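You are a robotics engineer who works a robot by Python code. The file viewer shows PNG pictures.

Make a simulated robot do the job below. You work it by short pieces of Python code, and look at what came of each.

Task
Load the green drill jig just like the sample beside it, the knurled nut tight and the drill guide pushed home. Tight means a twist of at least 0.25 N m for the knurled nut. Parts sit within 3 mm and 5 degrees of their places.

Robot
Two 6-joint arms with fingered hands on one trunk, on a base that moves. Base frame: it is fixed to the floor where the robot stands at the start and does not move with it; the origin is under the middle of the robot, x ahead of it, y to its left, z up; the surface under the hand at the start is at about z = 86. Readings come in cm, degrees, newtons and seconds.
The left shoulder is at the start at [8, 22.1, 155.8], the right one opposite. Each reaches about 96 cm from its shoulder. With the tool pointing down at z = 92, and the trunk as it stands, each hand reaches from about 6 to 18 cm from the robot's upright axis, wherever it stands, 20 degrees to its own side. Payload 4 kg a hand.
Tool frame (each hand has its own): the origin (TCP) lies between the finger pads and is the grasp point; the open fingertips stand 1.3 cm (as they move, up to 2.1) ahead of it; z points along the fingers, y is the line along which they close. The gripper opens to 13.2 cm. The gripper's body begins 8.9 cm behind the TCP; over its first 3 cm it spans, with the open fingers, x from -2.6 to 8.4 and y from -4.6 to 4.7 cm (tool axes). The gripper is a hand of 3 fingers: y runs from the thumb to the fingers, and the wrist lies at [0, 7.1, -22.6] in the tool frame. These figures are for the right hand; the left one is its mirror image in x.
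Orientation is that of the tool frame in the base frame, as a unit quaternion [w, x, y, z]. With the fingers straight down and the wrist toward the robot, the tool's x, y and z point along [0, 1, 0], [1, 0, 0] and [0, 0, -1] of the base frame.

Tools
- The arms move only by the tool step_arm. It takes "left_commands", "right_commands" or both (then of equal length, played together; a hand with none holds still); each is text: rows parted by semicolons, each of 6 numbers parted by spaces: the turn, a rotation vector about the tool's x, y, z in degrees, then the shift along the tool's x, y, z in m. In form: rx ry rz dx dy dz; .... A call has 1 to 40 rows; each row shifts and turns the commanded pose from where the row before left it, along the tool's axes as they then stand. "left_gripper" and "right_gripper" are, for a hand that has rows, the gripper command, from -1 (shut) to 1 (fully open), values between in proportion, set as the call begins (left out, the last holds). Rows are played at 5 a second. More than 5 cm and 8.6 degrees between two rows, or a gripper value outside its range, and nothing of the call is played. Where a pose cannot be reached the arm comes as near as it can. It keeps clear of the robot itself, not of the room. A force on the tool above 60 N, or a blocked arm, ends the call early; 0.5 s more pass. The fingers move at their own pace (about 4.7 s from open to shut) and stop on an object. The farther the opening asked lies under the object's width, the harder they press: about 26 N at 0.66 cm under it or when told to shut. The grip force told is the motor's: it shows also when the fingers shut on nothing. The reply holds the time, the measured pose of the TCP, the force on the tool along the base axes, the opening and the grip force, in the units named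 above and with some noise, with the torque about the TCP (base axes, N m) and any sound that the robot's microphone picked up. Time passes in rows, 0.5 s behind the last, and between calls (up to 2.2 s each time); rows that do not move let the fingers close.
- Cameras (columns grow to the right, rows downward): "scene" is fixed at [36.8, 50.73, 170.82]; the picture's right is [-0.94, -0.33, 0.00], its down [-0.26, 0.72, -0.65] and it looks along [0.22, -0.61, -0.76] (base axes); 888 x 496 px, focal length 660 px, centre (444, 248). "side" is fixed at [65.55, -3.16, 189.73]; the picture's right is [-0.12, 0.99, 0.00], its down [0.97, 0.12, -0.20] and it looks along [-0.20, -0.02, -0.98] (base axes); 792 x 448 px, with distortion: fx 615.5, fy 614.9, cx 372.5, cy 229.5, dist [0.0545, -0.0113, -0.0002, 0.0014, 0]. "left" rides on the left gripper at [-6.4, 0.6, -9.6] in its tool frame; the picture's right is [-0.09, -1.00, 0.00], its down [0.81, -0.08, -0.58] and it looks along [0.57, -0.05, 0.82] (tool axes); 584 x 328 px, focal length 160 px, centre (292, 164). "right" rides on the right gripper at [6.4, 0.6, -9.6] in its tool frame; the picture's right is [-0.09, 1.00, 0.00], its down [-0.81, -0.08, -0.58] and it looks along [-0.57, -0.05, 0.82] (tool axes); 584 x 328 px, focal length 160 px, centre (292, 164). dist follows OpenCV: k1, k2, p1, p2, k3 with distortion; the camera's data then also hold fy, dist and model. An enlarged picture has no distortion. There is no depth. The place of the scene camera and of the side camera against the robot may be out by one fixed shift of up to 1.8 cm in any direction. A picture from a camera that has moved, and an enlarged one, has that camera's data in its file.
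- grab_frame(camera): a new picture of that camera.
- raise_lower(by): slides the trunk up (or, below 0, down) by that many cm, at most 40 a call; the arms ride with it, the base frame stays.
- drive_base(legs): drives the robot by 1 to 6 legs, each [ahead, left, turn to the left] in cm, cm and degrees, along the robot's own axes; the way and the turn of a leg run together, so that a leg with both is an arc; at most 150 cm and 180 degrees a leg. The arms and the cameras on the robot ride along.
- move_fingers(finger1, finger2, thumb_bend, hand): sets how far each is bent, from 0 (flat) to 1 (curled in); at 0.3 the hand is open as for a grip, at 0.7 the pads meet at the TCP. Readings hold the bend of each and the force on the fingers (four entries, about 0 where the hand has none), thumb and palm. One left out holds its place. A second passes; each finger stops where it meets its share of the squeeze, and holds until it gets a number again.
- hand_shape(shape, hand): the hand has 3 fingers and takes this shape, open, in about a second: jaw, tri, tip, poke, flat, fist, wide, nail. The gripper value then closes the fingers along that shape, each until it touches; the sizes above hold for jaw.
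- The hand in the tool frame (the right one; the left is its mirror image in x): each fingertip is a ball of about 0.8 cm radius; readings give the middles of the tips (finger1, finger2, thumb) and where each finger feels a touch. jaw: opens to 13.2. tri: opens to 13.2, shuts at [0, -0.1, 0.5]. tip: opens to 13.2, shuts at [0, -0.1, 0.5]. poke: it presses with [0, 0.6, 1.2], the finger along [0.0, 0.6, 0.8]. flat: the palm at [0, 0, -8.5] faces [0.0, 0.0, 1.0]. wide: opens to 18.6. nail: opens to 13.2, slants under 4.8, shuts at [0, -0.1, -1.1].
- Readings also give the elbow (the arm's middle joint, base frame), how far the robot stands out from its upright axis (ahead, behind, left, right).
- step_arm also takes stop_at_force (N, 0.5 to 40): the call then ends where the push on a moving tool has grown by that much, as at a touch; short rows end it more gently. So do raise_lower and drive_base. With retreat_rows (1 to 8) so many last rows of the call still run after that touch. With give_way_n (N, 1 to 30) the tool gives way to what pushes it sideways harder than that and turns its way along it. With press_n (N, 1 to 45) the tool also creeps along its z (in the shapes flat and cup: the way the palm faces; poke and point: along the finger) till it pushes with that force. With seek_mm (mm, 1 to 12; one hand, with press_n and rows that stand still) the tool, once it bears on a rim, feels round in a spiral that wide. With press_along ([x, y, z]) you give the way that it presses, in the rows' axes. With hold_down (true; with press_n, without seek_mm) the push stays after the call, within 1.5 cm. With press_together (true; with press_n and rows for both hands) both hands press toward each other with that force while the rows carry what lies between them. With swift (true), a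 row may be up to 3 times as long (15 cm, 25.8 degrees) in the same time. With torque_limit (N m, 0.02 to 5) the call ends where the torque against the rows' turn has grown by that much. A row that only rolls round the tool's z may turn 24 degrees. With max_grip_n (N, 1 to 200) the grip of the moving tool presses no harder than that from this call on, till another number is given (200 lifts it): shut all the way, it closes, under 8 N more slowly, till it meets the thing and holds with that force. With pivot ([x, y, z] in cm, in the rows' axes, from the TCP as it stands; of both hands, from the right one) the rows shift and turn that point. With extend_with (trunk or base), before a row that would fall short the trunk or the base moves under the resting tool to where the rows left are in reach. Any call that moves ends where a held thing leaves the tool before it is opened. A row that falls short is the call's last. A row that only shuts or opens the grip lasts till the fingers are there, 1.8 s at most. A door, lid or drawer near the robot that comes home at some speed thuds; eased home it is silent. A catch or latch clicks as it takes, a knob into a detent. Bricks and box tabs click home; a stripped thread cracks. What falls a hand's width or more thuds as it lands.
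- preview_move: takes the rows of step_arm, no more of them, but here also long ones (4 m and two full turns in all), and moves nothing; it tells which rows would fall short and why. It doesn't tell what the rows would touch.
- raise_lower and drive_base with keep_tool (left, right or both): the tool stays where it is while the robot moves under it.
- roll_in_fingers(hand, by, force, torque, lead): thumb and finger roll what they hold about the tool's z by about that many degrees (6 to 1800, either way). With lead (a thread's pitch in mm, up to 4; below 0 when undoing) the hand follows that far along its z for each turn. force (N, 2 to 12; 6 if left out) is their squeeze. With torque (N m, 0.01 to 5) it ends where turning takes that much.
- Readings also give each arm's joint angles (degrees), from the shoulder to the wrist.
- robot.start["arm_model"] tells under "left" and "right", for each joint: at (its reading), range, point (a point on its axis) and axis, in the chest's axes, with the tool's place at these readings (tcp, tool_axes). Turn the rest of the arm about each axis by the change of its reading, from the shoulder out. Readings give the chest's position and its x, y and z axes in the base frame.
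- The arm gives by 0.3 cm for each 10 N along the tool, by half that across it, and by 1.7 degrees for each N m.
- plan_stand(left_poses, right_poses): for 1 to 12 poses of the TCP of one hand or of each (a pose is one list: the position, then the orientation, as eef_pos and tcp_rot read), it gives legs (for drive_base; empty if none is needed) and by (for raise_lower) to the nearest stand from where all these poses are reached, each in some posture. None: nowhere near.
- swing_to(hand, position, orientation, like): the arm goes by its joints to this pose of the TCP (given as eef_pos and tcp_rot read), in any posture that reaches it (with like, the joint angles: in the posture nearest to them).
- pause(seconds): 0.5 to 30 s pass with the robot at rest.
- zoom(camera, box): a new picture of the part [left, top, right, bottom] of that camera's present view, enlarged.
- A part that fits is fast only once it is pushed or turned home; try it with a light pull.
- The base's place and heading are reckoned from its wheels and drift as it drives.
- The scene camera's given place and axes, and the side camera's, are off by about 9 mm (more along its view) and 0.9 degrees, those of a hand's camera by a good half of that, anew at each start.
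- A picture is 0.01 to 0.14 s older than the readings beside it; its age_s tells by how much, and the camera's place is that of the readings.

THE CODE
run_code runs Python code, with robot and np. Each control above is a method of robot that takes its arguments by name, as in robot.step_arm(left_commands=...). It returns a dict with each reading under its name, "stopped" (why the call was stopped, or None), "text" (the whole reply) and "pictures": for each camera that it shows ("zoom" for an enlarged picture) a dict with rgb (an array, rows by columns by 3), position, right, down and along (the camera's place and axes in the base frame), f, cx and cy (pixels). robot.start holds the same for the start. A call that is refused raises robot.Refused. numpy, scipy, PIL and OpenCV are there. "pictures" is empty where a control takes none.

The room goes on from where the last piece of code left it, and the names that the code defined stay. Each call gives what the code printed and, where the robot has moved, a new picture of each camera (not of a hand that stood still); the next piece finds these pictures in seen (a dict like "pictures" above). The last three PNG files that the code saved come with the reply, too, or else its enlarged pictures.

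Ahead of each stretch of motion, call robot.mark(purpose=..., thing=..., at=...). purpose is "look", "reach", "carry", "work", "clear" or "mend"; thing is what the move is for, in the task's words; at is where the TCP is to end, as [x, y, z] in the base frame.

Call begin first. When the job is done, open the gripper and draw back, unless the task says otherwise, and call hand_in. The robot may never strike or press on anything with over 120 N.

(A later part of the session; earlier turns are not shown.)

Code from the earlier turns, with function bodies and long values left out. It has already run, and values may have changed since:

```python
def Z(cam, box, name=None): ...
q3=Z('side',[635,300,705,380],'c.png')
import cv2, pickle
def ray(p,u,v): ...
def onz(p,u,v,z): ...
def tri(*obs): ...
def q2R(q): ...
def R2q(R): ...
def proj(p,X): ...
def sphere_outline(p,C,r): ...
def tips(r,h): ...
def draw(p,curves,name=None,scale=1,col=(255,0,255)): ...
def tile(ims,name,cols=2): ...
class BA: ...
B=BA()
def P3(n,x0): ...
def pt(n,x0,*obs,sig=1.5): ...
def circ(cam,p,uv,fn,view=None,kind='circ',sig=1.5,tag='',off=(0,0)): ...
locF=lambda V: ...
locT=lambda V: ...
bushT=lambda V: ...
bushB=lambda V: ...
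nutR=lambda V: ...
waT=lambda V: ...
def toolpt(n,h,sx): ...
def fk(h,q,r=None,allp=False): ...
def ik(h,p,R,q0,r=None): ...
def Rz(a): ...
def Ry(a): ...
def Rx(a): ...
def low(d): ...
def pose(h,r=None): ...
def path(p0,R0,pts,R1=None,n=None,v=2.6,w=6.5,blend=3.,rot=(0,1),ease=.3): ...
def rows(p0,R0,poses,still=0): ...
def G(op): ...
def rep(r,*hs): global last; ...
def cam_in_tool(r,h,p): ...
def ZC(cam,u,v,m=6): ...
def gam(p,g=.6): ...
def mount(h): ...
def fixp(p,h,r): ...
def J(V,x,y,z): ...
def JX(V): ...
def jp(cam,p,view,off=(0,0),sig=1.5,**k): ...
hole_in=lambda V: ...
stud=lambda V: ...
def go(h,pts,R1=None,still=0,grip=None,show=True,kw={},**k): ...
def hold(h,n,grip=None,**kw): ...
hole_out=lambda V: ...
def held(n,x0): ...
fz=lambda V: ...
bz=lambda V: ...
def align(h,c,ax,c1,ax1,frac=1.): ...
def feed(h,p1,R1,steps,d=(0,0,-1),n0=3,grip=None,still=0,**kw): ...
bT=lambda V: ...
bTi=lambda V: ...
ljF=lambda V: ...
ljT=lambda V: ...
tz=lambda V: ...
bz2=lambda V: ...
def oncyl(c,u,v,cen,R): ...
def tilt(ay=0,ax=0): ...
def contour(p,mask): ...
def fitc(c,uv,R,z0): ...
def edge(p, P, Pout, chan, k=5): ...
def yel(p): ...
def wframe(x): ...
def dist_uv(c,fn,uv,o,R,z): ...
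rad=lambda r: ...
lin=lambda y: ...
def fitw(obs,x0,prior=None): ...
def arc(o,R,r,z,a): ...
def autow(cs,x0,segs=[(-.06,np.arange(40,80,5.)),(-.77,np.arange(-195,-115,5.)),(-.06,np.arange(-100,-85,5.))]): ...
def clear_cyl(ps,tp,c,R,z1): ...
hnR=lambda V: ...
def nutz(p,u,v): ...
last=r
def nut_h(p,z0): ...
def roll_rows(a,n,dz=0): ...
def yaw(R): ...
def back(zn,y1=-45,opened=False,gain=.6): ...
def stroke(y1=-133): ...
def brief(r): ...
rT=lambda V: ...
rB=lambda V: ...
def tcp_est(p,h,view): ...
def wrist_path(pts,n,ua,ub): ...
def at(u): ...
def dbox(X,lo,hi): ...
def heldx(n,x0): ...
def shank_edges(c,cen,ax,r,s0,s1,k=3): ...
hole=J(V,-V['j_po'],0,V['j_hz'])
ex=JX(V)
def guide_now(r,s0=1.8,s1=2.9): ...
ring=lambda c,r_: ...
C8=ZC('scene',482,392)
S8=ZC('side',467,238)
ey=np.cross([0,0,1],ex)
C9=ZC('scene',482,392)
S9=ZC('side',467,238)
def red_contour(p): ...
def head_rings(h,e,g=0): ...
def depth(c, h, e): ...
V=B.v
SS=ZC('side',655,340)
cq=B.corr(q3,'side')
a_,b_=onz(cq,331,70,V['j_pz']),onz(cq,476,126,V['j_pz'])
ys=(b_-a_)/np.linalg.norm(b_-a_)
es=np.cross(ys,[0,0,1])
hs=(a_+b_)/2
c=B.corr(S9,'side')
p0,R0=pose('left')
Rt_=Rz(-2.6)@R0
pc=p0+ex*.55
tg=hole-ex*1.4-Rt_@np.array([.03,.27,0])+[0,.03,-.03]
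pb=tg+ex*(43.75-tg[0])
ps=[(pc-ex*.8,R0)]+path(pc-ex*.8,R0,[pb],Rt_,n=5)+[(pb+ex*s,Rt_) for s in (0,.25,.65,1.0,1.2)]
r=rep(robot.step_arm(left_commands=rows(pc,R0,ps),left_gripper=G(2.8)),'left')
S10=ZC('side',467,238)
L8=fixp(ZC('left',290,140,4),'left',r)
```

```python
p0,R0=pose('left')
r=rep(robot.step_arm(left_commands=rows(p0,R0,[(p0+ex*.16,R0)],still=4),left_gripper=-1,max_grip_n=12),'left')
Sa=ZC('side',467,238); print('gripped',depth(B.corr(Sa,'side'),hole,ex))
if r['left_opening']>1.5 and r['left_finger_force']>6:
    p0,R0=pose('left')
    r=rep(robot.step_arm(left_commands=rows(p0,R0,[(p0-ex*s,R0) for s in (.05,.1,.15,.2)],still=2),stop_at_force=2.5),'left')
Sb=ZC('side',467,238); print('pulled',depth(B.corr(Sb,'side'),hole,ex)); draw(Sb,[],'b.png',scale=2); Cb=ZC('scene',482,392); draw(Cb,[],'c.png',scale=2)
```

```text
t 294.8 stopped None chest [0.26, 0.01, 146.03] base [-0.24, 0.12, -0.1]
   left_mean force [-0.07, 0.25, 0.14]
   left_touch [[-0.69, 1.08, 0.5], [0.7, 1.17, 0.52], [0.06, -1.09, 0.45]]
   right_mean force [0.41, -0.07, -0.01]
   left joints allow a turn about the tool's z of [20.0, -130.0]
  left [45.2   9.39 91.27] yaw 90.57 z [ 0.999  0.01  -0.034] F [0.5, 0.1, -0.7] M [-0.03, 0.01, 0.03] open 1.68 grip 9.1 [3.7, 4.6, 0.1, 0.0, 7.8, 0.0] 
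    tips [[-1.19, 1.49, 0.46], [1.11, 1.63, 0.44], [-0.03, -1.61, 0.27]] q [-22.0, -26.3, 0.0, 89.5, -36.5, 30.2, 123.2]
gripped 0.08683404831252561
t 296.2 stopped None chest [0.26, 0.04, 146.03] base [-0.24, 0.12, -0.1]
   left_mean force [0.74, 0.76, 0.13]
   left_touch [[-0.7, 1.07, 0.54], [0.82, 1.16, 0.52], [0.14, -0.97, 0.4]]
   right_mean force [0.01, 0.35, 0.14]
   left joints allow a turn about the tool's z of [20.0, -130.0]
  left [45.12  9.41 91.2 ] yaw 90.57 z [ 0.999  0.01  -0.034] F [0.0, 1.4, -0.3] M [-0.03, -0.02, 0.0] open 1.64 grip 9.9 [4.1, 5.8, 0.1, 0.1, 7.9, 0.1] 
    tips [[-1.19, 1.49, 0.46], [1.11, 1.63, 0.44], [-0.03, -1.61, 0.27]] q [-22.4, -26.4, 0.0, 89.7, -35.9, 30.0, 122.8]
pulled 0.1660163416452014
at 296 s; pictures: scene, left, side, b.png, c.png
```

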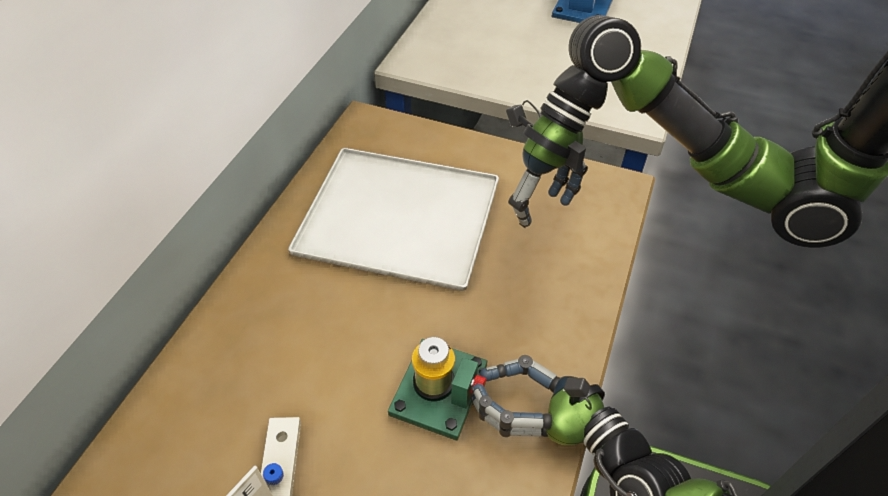

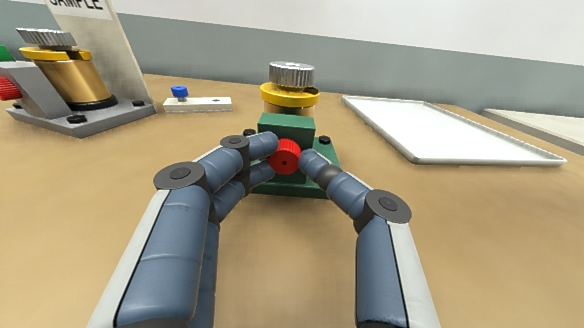

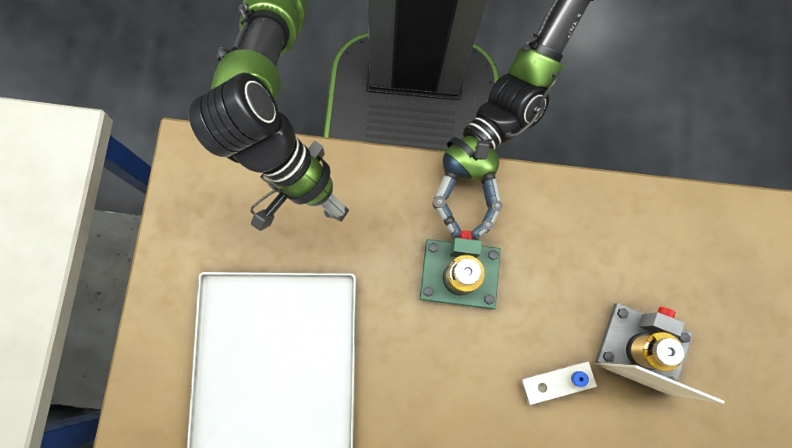

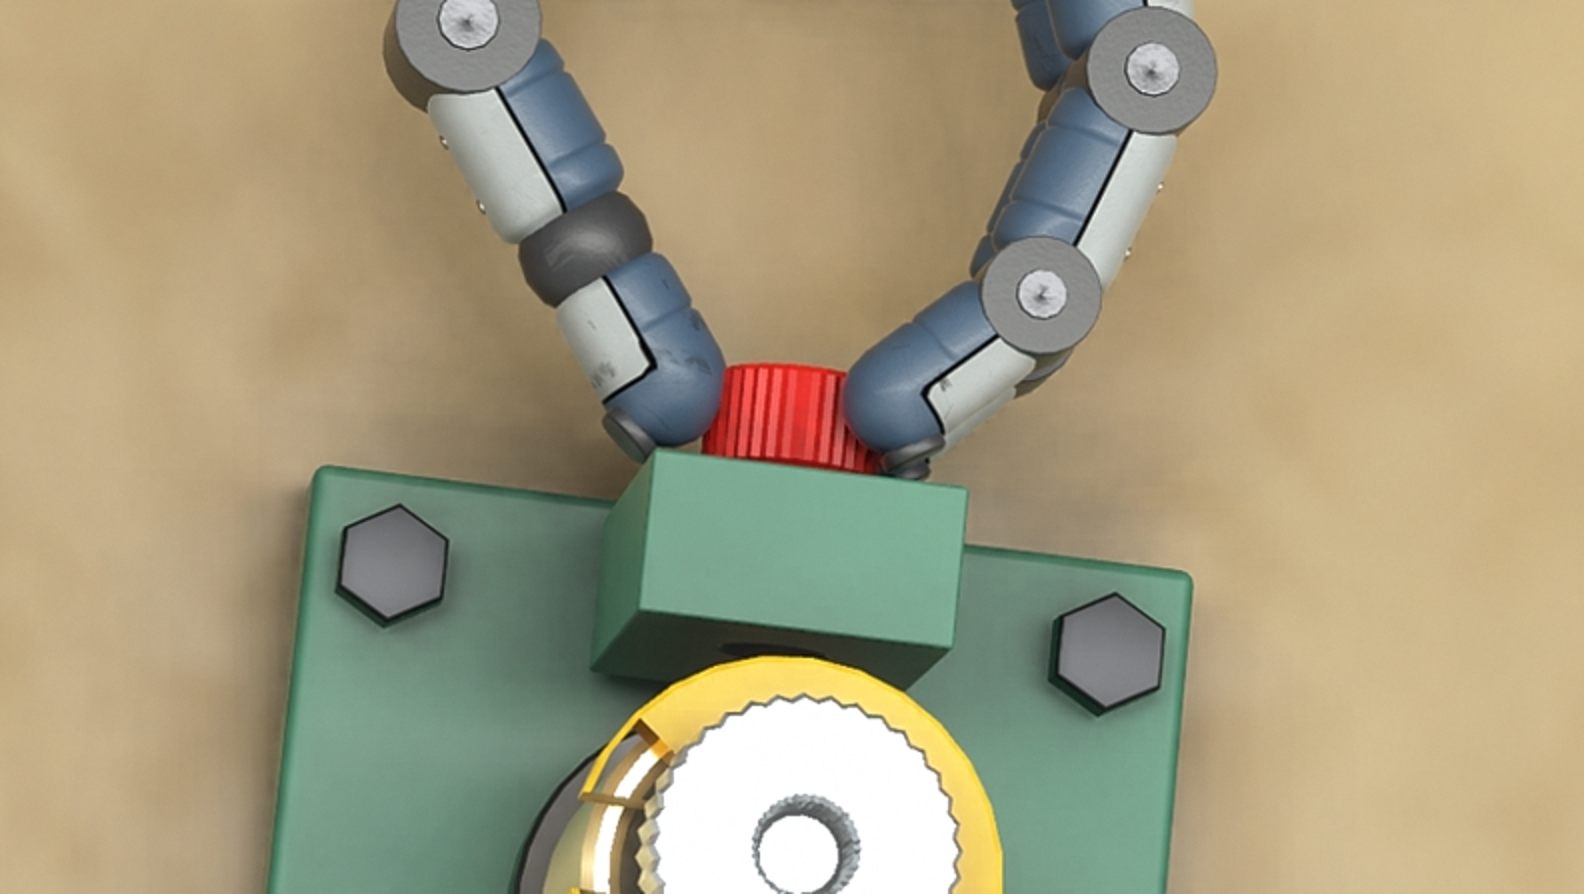

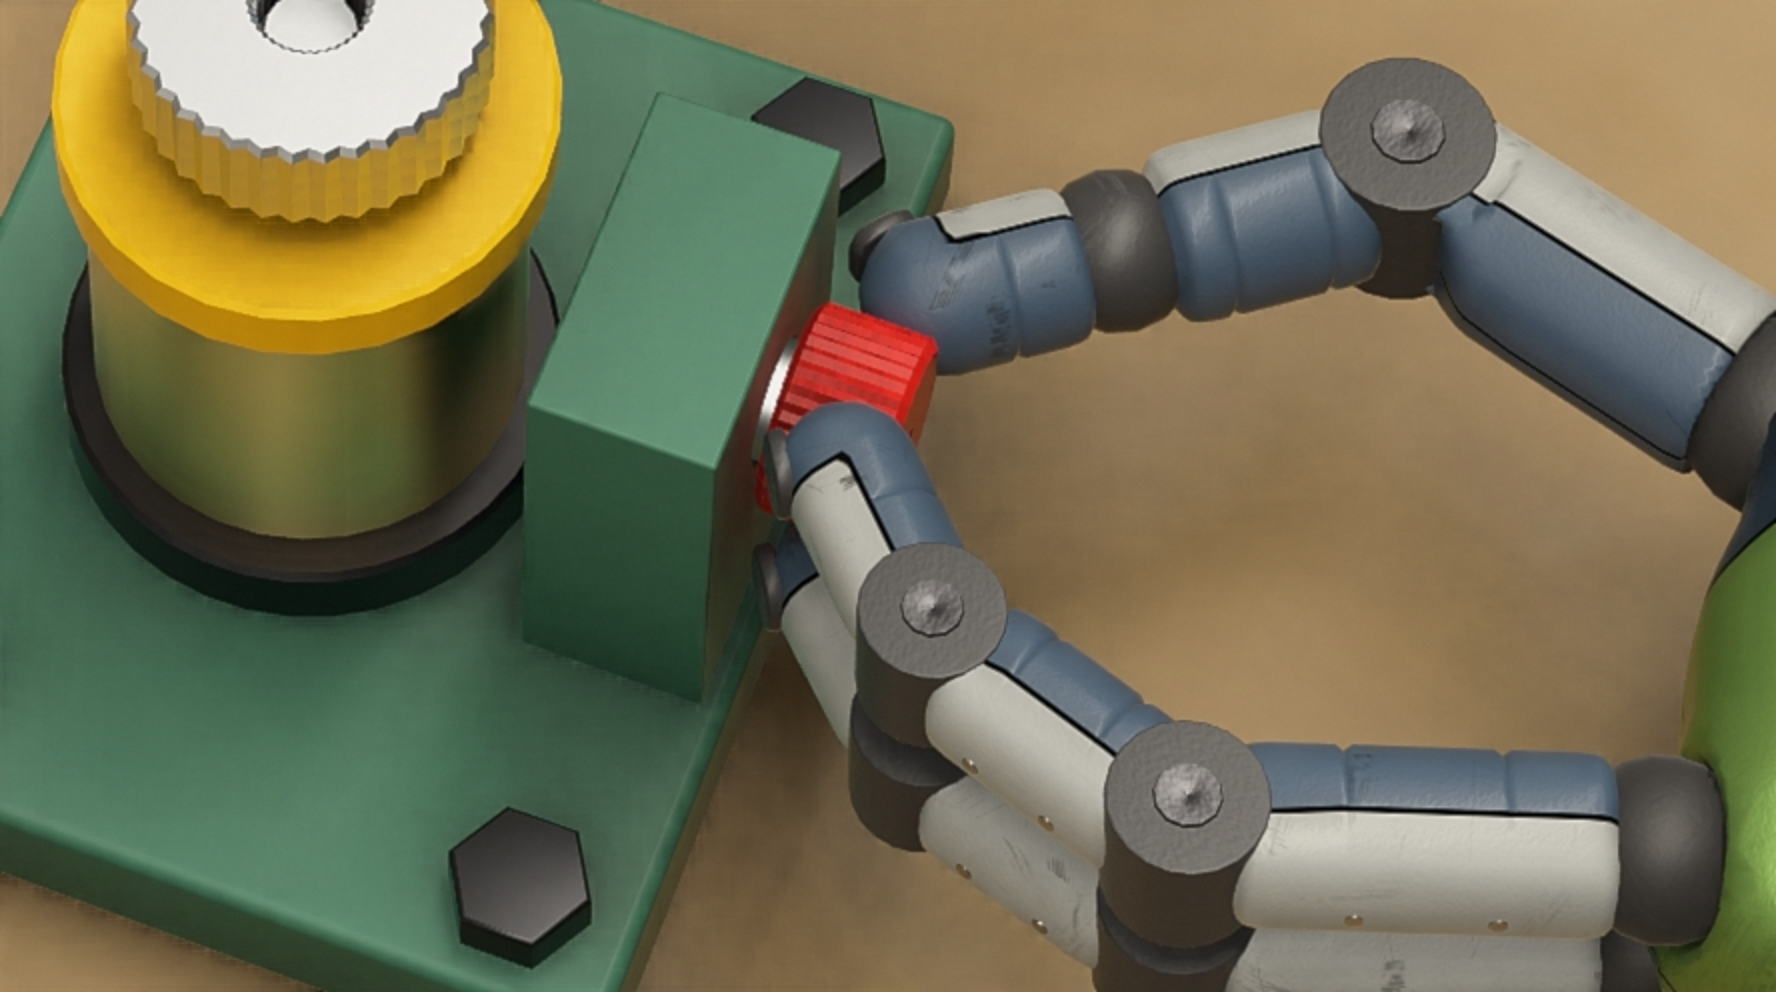

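```python
p0,R0=pose('left')
robot.mark(purpose='work',thing='red drill guide',at=list(map(float,p0+ex*.17)))
r=rep(robot.step_arm(left_commands=rows(p0,R0,[(p0-ex*s+[0,.03,0],R0) for s in (.15,.45,.8,1.15,1.35)])),'left')
Sb=ZC('side',467,238); print('out',depth(B.corr(Sb,'side'),hole,ex)); draw(Sb,[],'b.png',scale=2); Cb=ZC('scene',482,392); draw(Cb,[],'c.png',scale=2)
```

```text
t 297.6 stopped None chest [0.23, 0.02, 146.03] base [-0.24, 0.12, -0.1]
   left_touch [[-0.71, 0.97, 0.47], [0.87, 1.21, 0.51], [0.11, -1.03, 0.4]]
   left joints allow a turn about the tool's z of [20.0, -130.0]
  left [43.64  9.49 91.3 ] yaw 90.57 z [ 0.999  0.01  -0.034] F [-0.1, 0.1, 0.8] M [0.02, 0.0, -0.03] open 1.69 grip 12.0 [4.9, 6.5, 0.0, 0.1, 10.6, 0.1] 
    tips [[-1.24, 1.43, 0.49], [1.11, 1.63, 0.44], [-0.03, -1.61, 0.27]] q [-23.9, -28.1, 0.0, 90.5, -32.6, 29.9, 119.7]
out 1.5415220313191735
at 298 s; pictures: scene, left, side, b.png, c.png
```

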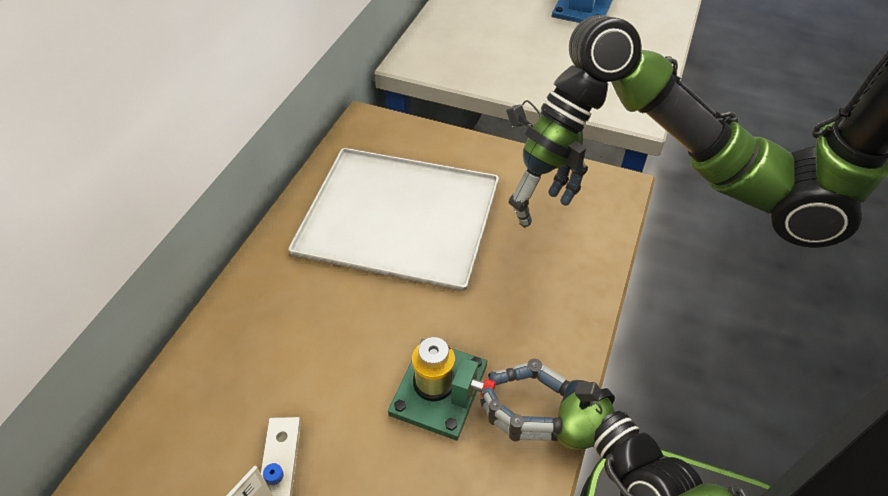

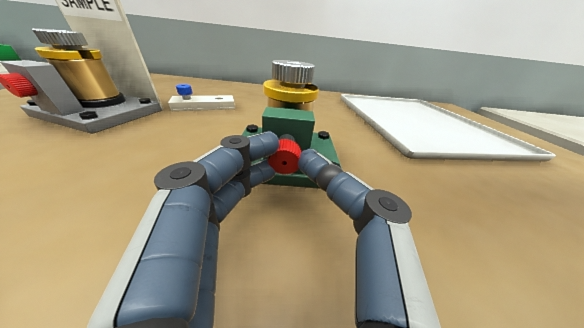

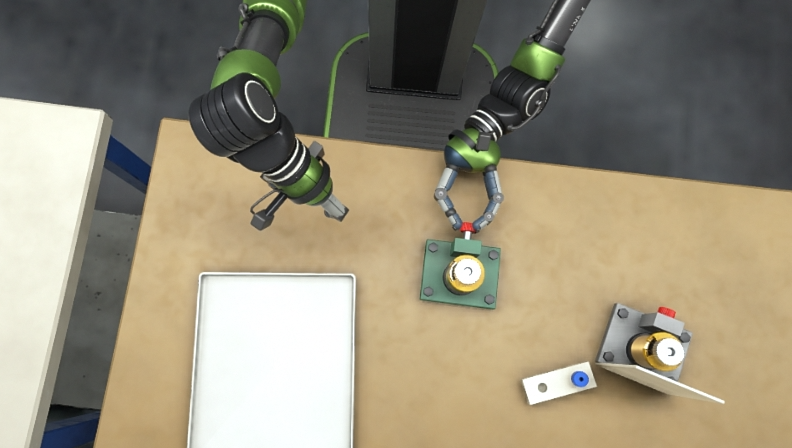

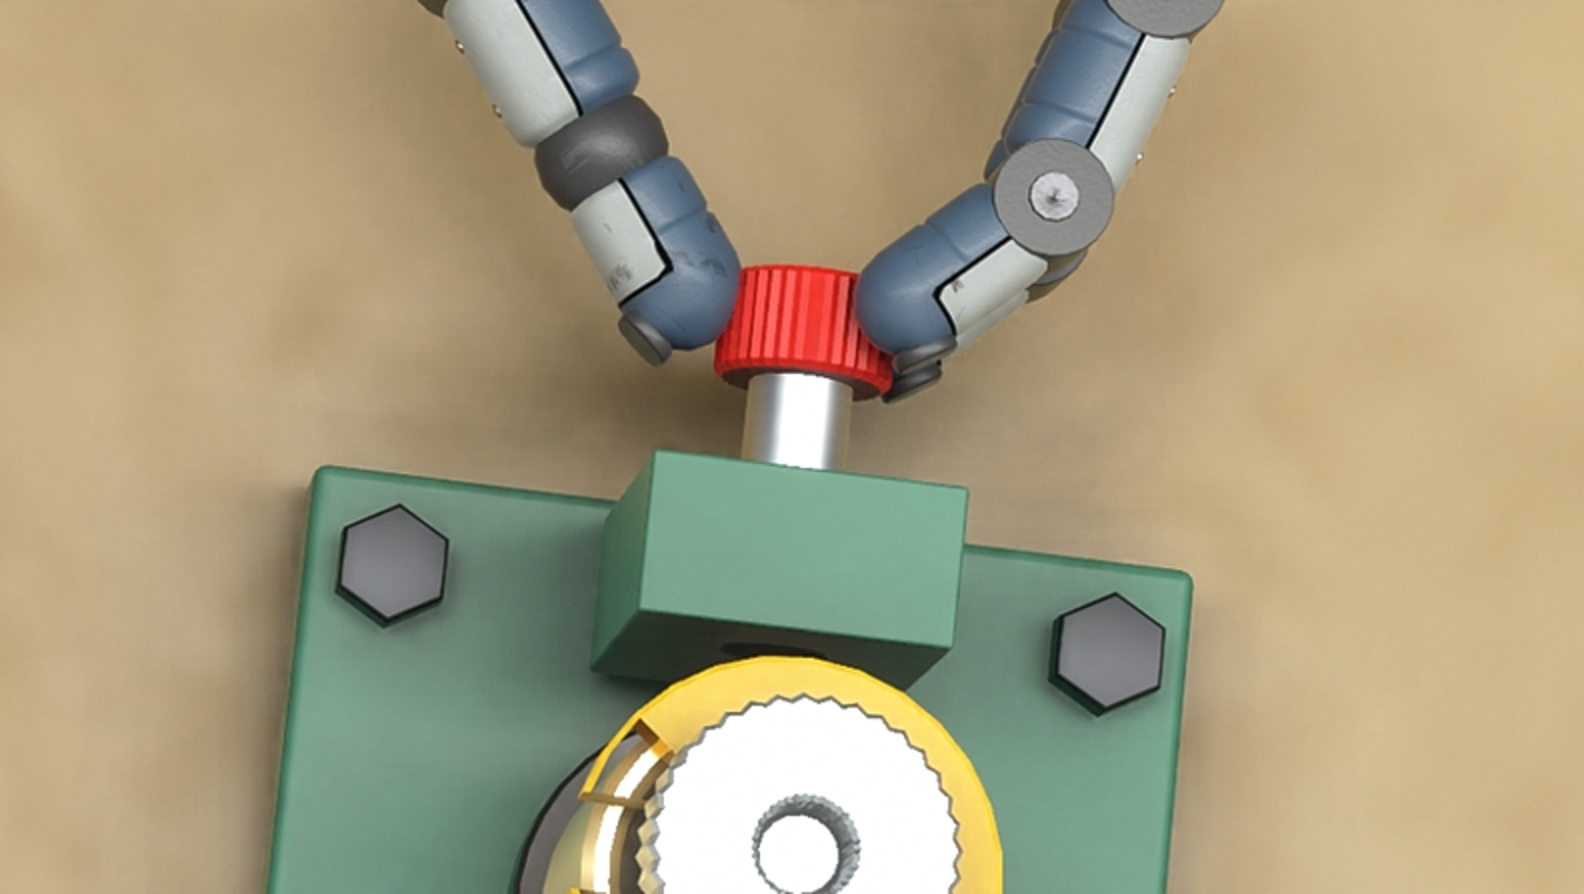

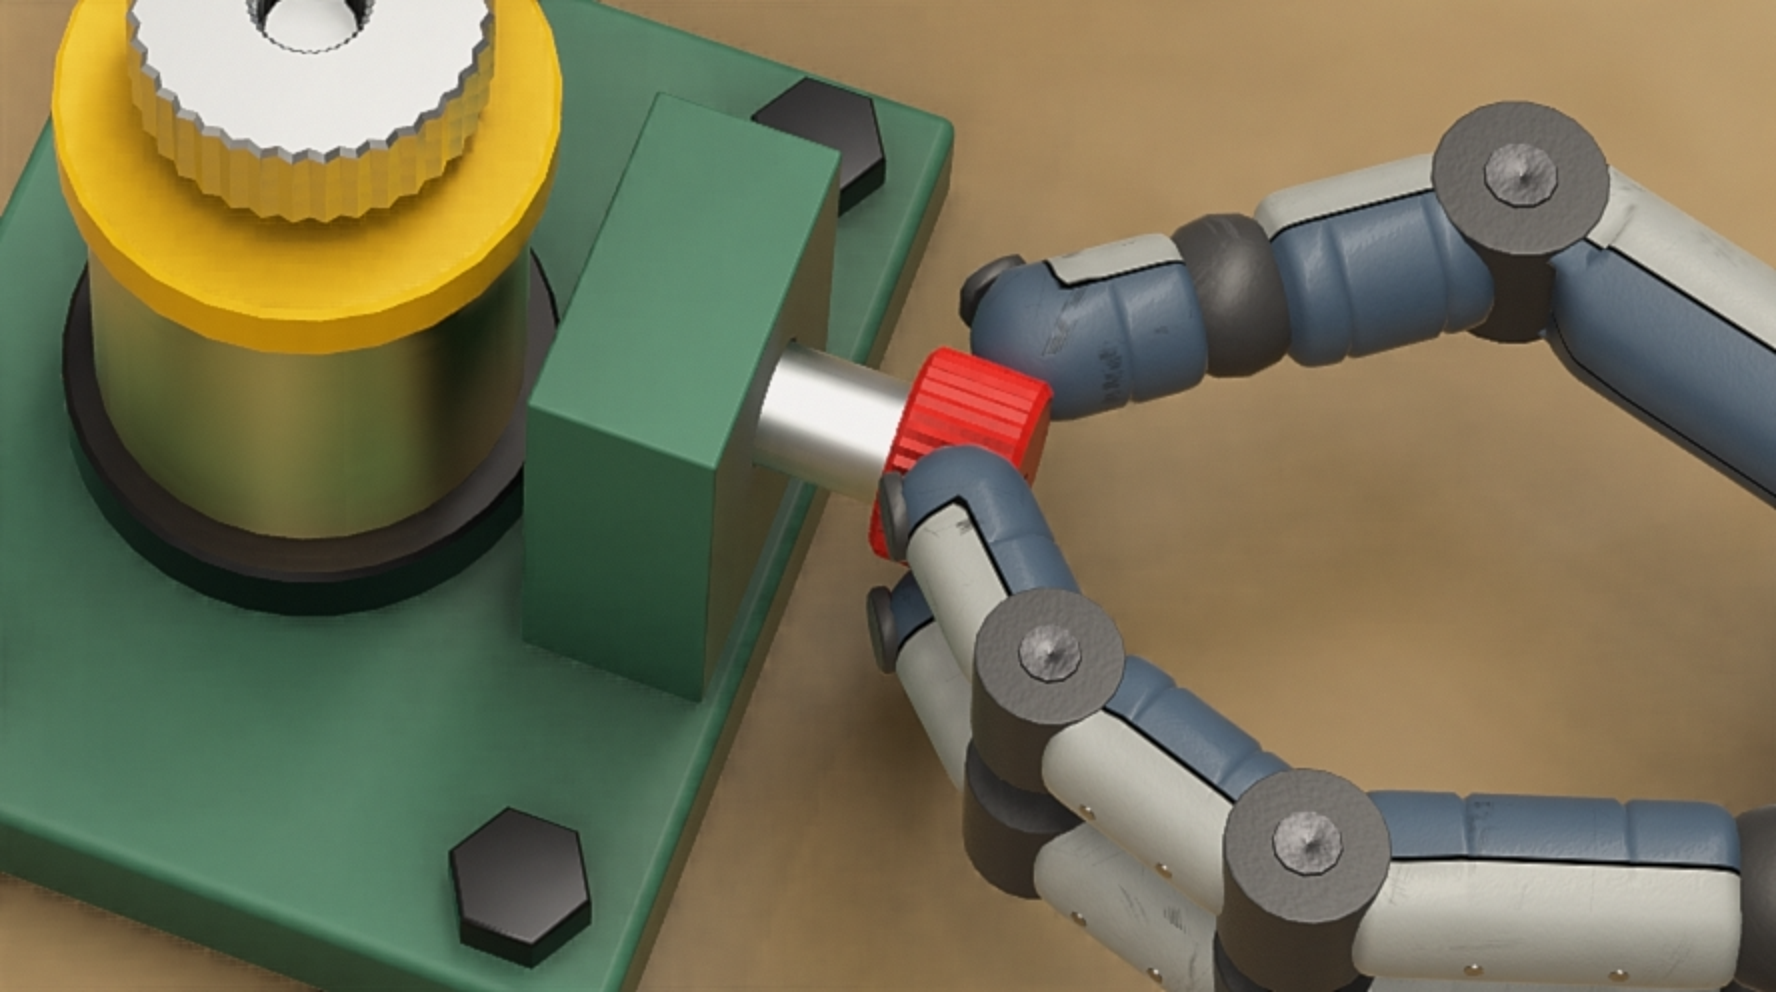

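```python
import inspect
p0,R0=pose('left'); print(p0,R0)
z=ZC('side',467,238)
print(depth(B.corr(z,'side'),hole,ex))
```

```text
[43.64  9.49 91.3 ] [[-0.034 -0.01   0.999]
 [ 0.001  1.     0.01 ]
 [-0.999  0.002 -0.034]]
1.5420191062584774
at 298 s; pictures: 295_zoom.png
```

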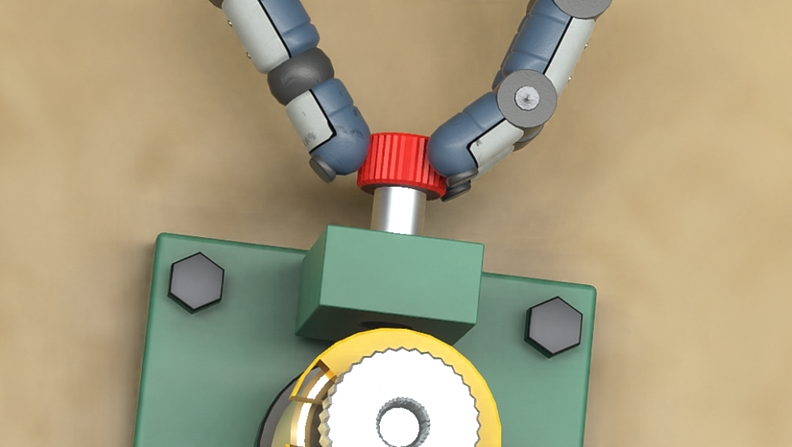

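```python
from PIL import Image
a=robot.grab_frame(camera='scene'); b=robot.grab_frame(camera='side')
Image.fromarray(a['pictures']['scene']['rgb']).save('a.png'); Image.fromarray(b['pictures']['side']['rgb']).save('b.png')
print(last['text'])
```

```text
time: 297.6
left_eef_pos: [43.64, 9.49, 91.3]
left_tcp_rot: [0.695, -0.003, 0.719, 0.004]
left_wrist_force: [-0.1, 0.1, 0.8]
left_moment: [0.02, 0.0, -0.03]
left_opening: 1.69
left_finger_force: 12.0
left_shape: jaw
left_bend: [0.66, 0.65, 0.65]
left_finger forces: [4.9, 6.5, 0.0, 0.1, 10.6, 0.1]
left_fingertips: [[-1.24, 1.43, 0.49], [1.11, 1.63, 0.44], [-0.03, -1.61, 0.27]]
left_touch: [[-0.71, 0.97, 0.47], [0.87, 1.21, 0.51], [0.11, -1.03, 0.4]]
left_joint angles: [-23.9, -28.1, 0.0, 90.5, -32.6, 29.9, 119.7]
left_elbow: [-5.02, 27.52, 111.24]
right_eef_pos: [44.63, -14.92, 101.87]
right_tcp_rot: [0.002, 0.97, -0.241, -0.003]
right_wrist_force: [-0.7, 0.5, -0.7]
right_moment: [-0.01, 0.04, -0.01]
right_opening: 5.53
right_finger_force: 0.0
right_shape: tip
right_bend: [0.53, 0.53, 0.53]
right_finger forces: [0.1, 0.0, 0.0, 0.0, 0.0, 0.1]
right_fingertips: [[1.22, 3.67, 0.5], [-1.14, 3.56, 0.58], [0.07, -3.68, 0.41]]
right_joint angles: [-1.5, -1.4, 0.0, 125.3, 34.5, -99.8, 133.0]
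right_elbow: [10.93, -21.74, 108.31]
left joints allow a turn about the tool's z of: [20.0, -130.0]
trunk travel left (down, up): [-71.3, 12.7]
robot x, y, heading: [-0.24, 0.12, -0.1]
stands out: [52.7, 29.0, 35.0, 29.4]
chest position: [0.23, 0.02, 146.03]
chest axes: [[1.0, 0.0, -0.001], [0.0, 1.0, -0.0001], [0.001, 0.0001, 1.0]]
at 298 s; pictures: a.png, b.png
```

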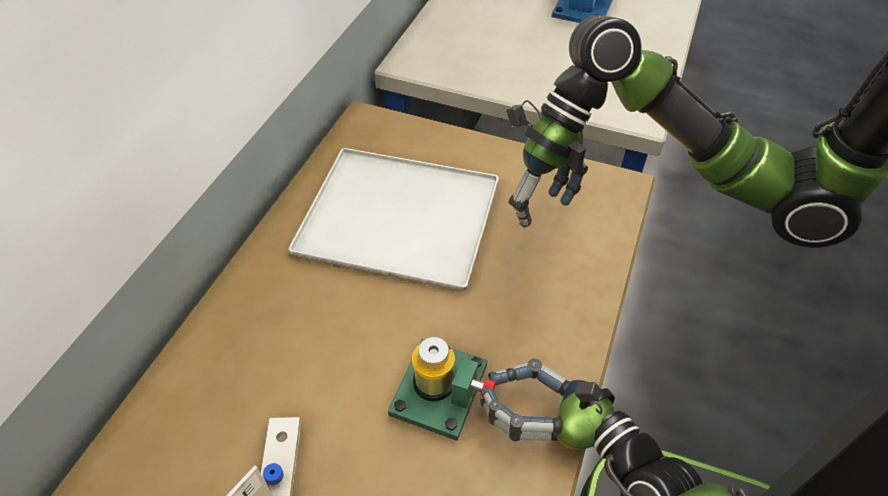

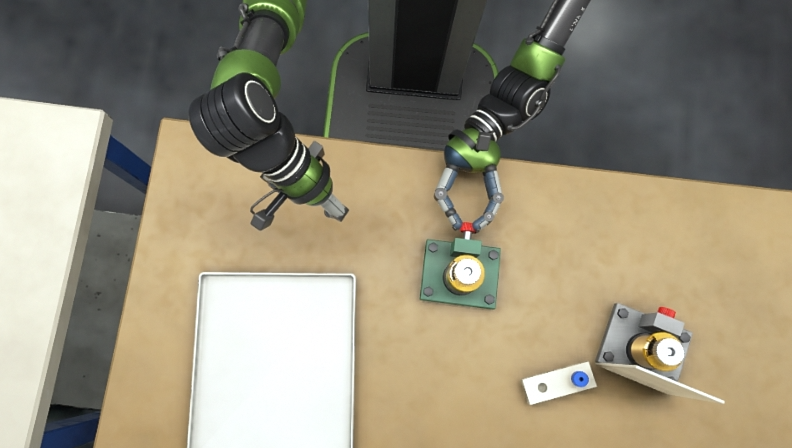

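```python
z=ZC('side',660,330)
z2=ZC('scene',470,382)
z3=ZC('left',292,190,3)
```

```text
at 298 s; pictures: 298_zoom.png, 299_zoom.png, 300_zoom.png
```

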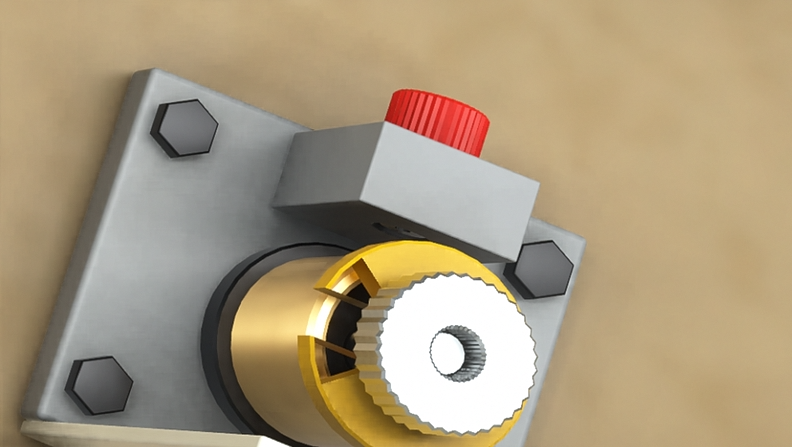

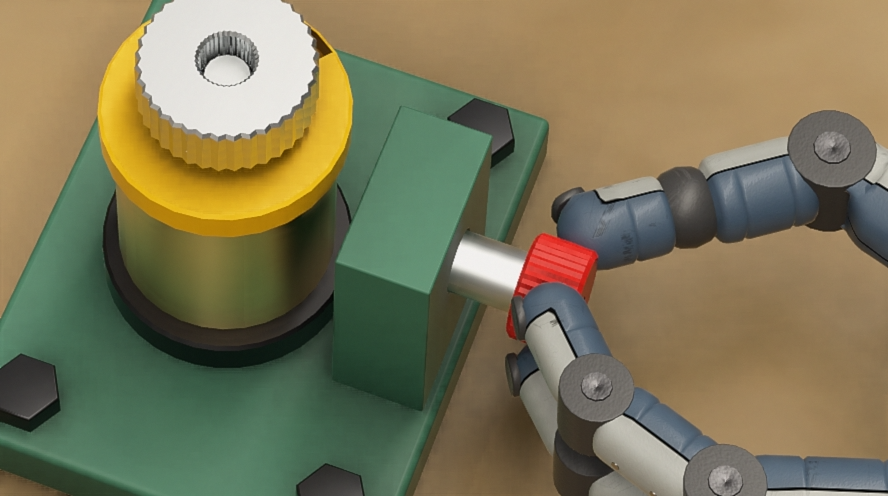

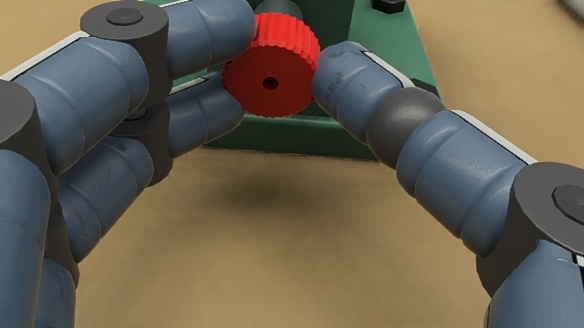

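```python
p0,R0=pose('left')
robot.mark(purpose='work',thing='red drill guide',at=[45.29,9.45,91.3])
r=feed('left',p0+ex*.1,R0,[.15]*7+[.08]*9,d=ex,n0=1,stop_at_force=3)
z=ZC('side',467,238)
print(depth(B.corr(z,'side'),hole,ex))
z2=ZC('scene',470,382)
```

```text
t 301.6 stopped stopped in row 17 (left hand): the force on the tool changed by as much as was asked; the commanded pose now lies on the row's line, as far along as the tool got chest [0.24, 0.02, 146.03] base [-0.24, 0.12, -0.1]
   left_touch [[-0.64, 0.95, 0.54], [0.87, 1.18, 0.48], [0.05, -1.0, 0.44]]
   left joints allow a turn about the tool's z of [20.0, -130.0]
   stopped in row 17 (left hand) the force on the tool changed by as much as was asked; the commanded pose now lies on the row's line, as far along as the tool got
  left [45.29  9.39 91.21] yaw 90.57 z [ 0.999  0.01  -0.034] F [-0.8, -0.4, 0.6] M [0.0, 0.01, 0.03] open 1.69 grip 12.0 [5.4, 7.0, 0.0, 0.1, 11.0, 0.1] 
    tips [[-1.24, 1.43, 0.49], [1.11, 1.63, 0.44], [-0.03, -1.61, 0.27]] q [-21.9, -26.2, 0.0, 89.5, -36.8, 30.2, 123.6]
-0.0024818626525116017
at 302 s; pictures: scene, left, side, 302_zoom.png, 303_zoom.png
```

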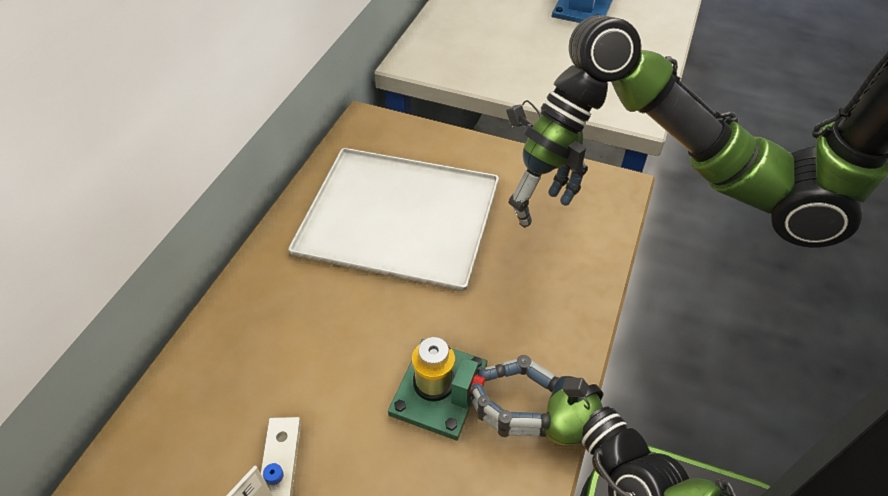

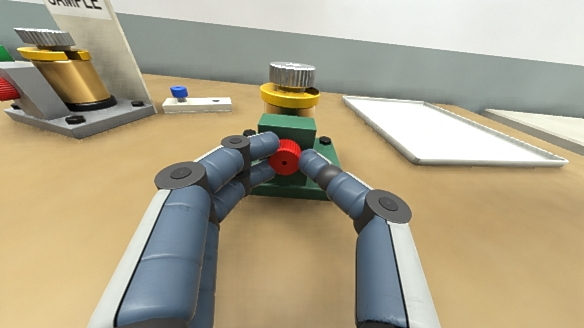

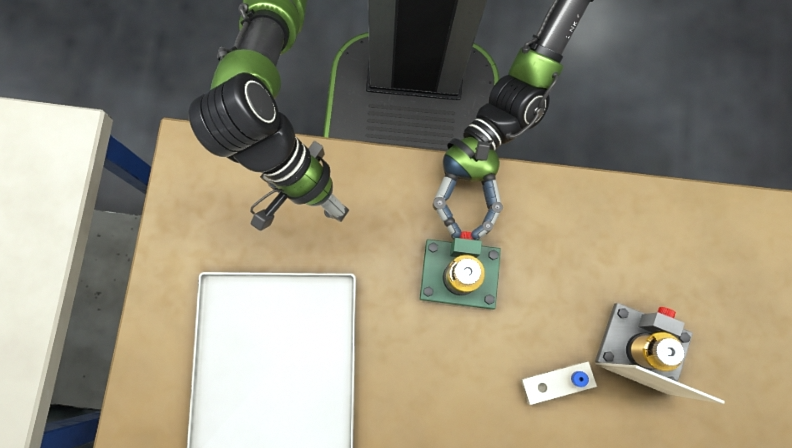

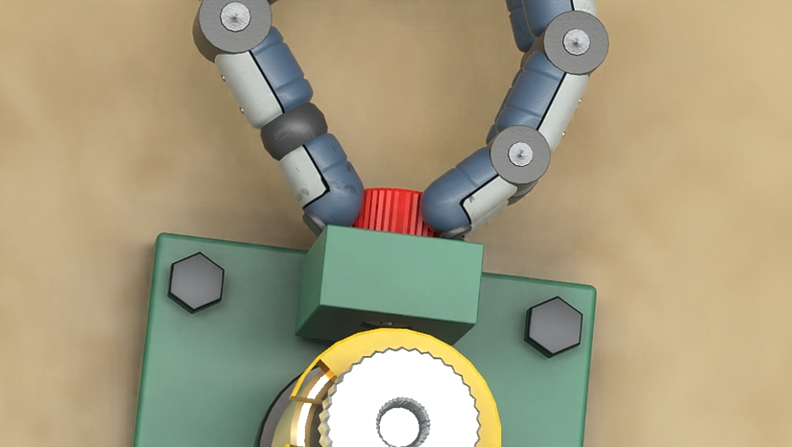

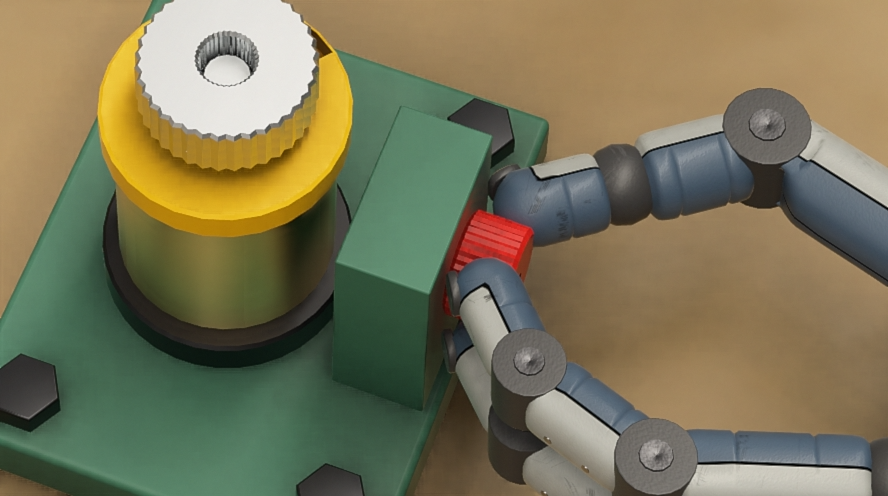

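```python
p0,R0=pose('left'); pH=p0.copy()
robot.mark(purpose='work',thing='red drill guide',at=[45.32,9.39,91.21])
r=hold('left',8,grip=-1,max_grip_n=26,press_n=20,press_along=[float(v) for v in R0.T@ex])
z=ZC('side',467,238)
print(depth(B.corr(z,'side'),hole,ex))
z2=ZC('scene',470,382)
```

```text
t 303.3 stopped None chest [-0.33, -0.06, 146.0] base [-0.25, 0.12, -0.1]
   left_mean force [-14.93, -1.91, 0.02]
   left_touch [[-0.87, 1.04, 0.37], [0.8, 1.1, 0.4], [-0.12, -1.1, 0.48]]
   right_mean force [-0.25, 0.08, -0.04]
   left joints allow a turn about the tool's z of [20.0, -130.0]
  left [45.54  9.42 91.16] yaw 90.24 z [ 0.999  0.004 -0.034] F [-19.8, -1.5, 0.6] M [-0.01, -0.07, -0.1] open 1.8 grip 26.0 [13.9, 16.0, 0.0, 0.0, 36.0, 0.0] 
    tips [[-1.23, 1.29, 0.37], [1.16, 1.58, 0.5], [0.07, -1.47, 0.22]] q [-20.7, -25.6, 0.0, 89.1, -39.6, 30.8, 125.9]
-0.013112555224175981
at 303 s; pictures: scene, side, 306_zoom.png, 307_zoom.png
```

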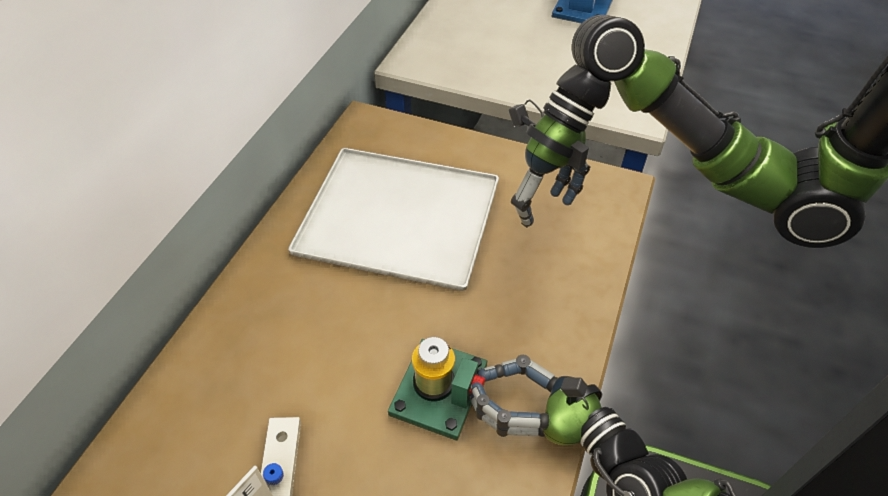

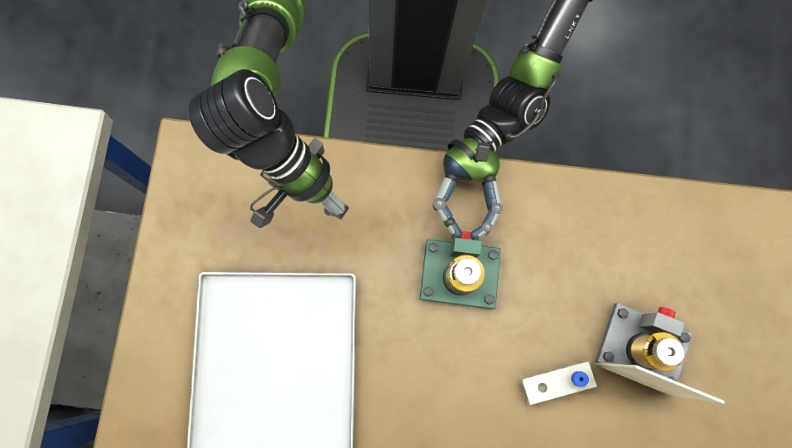

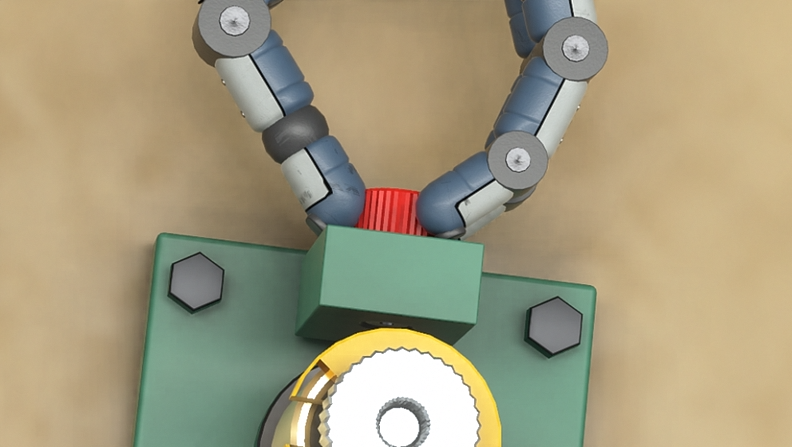

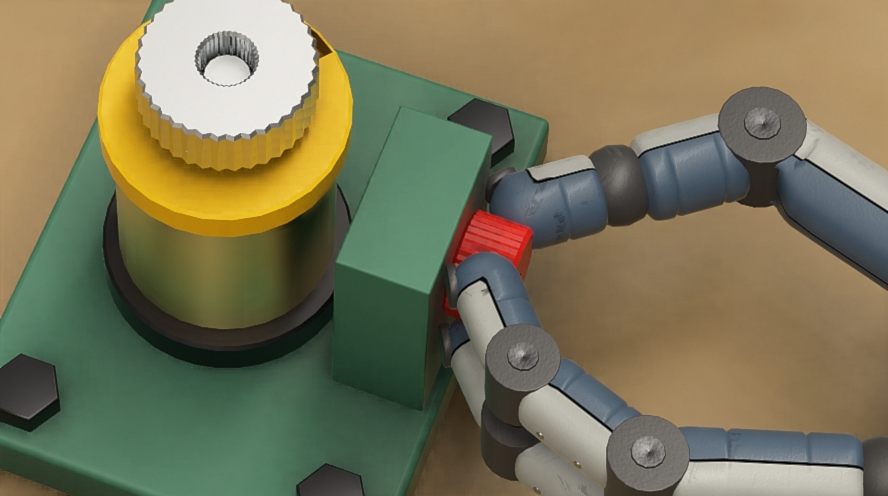

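```python
p0,R0=pose('left')
robot.mark(purpose='work',thing='red drill guide',at=[45.35,9.42,91.2])
r=feed('left',p0,R0,[.3,.3,.2,.1],d=-ex,n0=0,still=2)
z=ZC('side',467,238)
print(depth(B.corr(z,'side'),hole,ex))
```

```text
t 304.6 stopped None chest [0.1, 0.04, 146.15] base [-0.23, 0.12, -0.1]
   left_mean force [-4.56, -0.86, 0.32]
   left_touch [[-0.8, 1.03, 0.44], [0.81, 1.13, 0.32], [0.05, -1.02, 0.27]]
   right_mean force [0.06, -0.17, 0.27]
   left joints allow a turn about the tool's z of [20.0, -130.0]
  left [45.5   9.45 91.17] yaw 90.65 z [ 0.999  0.011 -0.037] F [-3.8, -1.1, 0.2] M [-0.01, 0.01, 0.03] open 1.79 grip 25.2 [12.9, 15.5, 0.1, 0.0, 26.4, 0.0] 
    tips [[-1.23, 1.29, 0.37], [1.16, 1.58, 0.5], [0.03, -1.53, 0.27]] q [-21.5, -26.0, 0.0, 89.5, -37.7, 30.3, 124.4]
-0.009237607740752107
at 305 s; pictures: scene, side, 310_zoom.png
```

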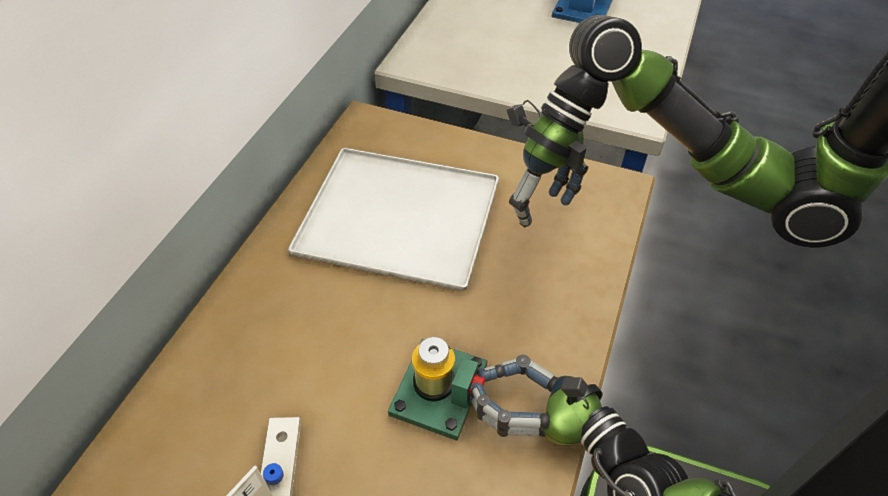

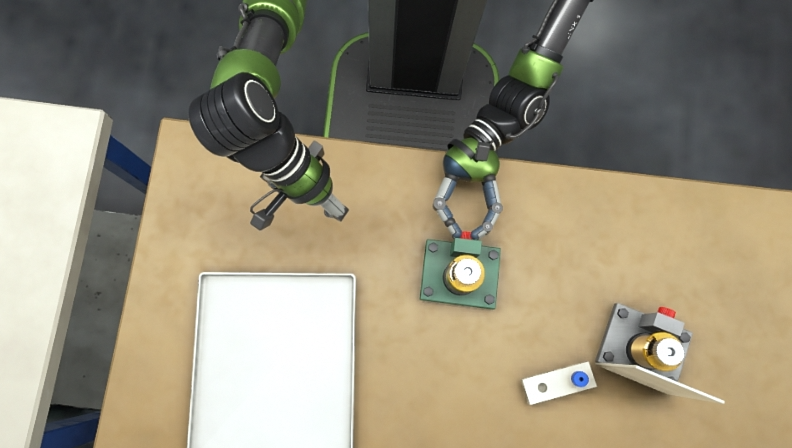

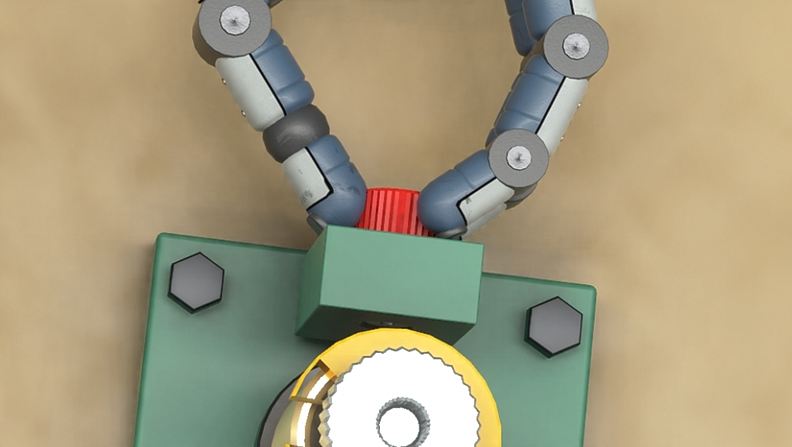

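```python
p0,R0=pose('left')
robot.mark(purpose='work',thing='red drill guide',at=[45.3,9.45,91.2])
r=feed('left',p0,R0,[.16,.16,.15],d=-ex,n0=0,still=3)
z=ZC('side',467,238)
print(depth(B.corr(z,'side'),hole,ex))
z2=ZC('scene',470,382)
```

```text
t 305.9 stopped None chest [0.14, -0.04, 146.07] base [-0.24, 0.12, -0.1]
   left_mean force [-0.1, -0.24, -0.12]
   left_touch [[-0.78, 0.97, 0.37], [0.81, 1.09, 0.39], [0.1, -0.93, 0.26]]
   right_mean force [0.59, 0.02, 0.47]
   left joints allow a turn about the tool's z of [20.0, -130.0]
  left [45.1   9.33 91.32] yaw 90.65 z [ 0.999  0.011 -0.037] F [-0.9, -0.7, -0.6] M [0.0, 0.02, 0.01] open 1.77 grip 25.5 [13.0, 15.0, 0.0, 0.0, 24.7, 0.0] 
    tips [[-1.23, 1.29, 0.37], [1.16, 1.58, 0.5], [0.03, -1.53, 0.27]] q [-21.9, -26.5, 0.0, 89.9, -36.8, 30.1, 123.6]
0.265962945181903
at 306 s; pictures: scene, side, 313_zoom.png, 314_zoom.png
```

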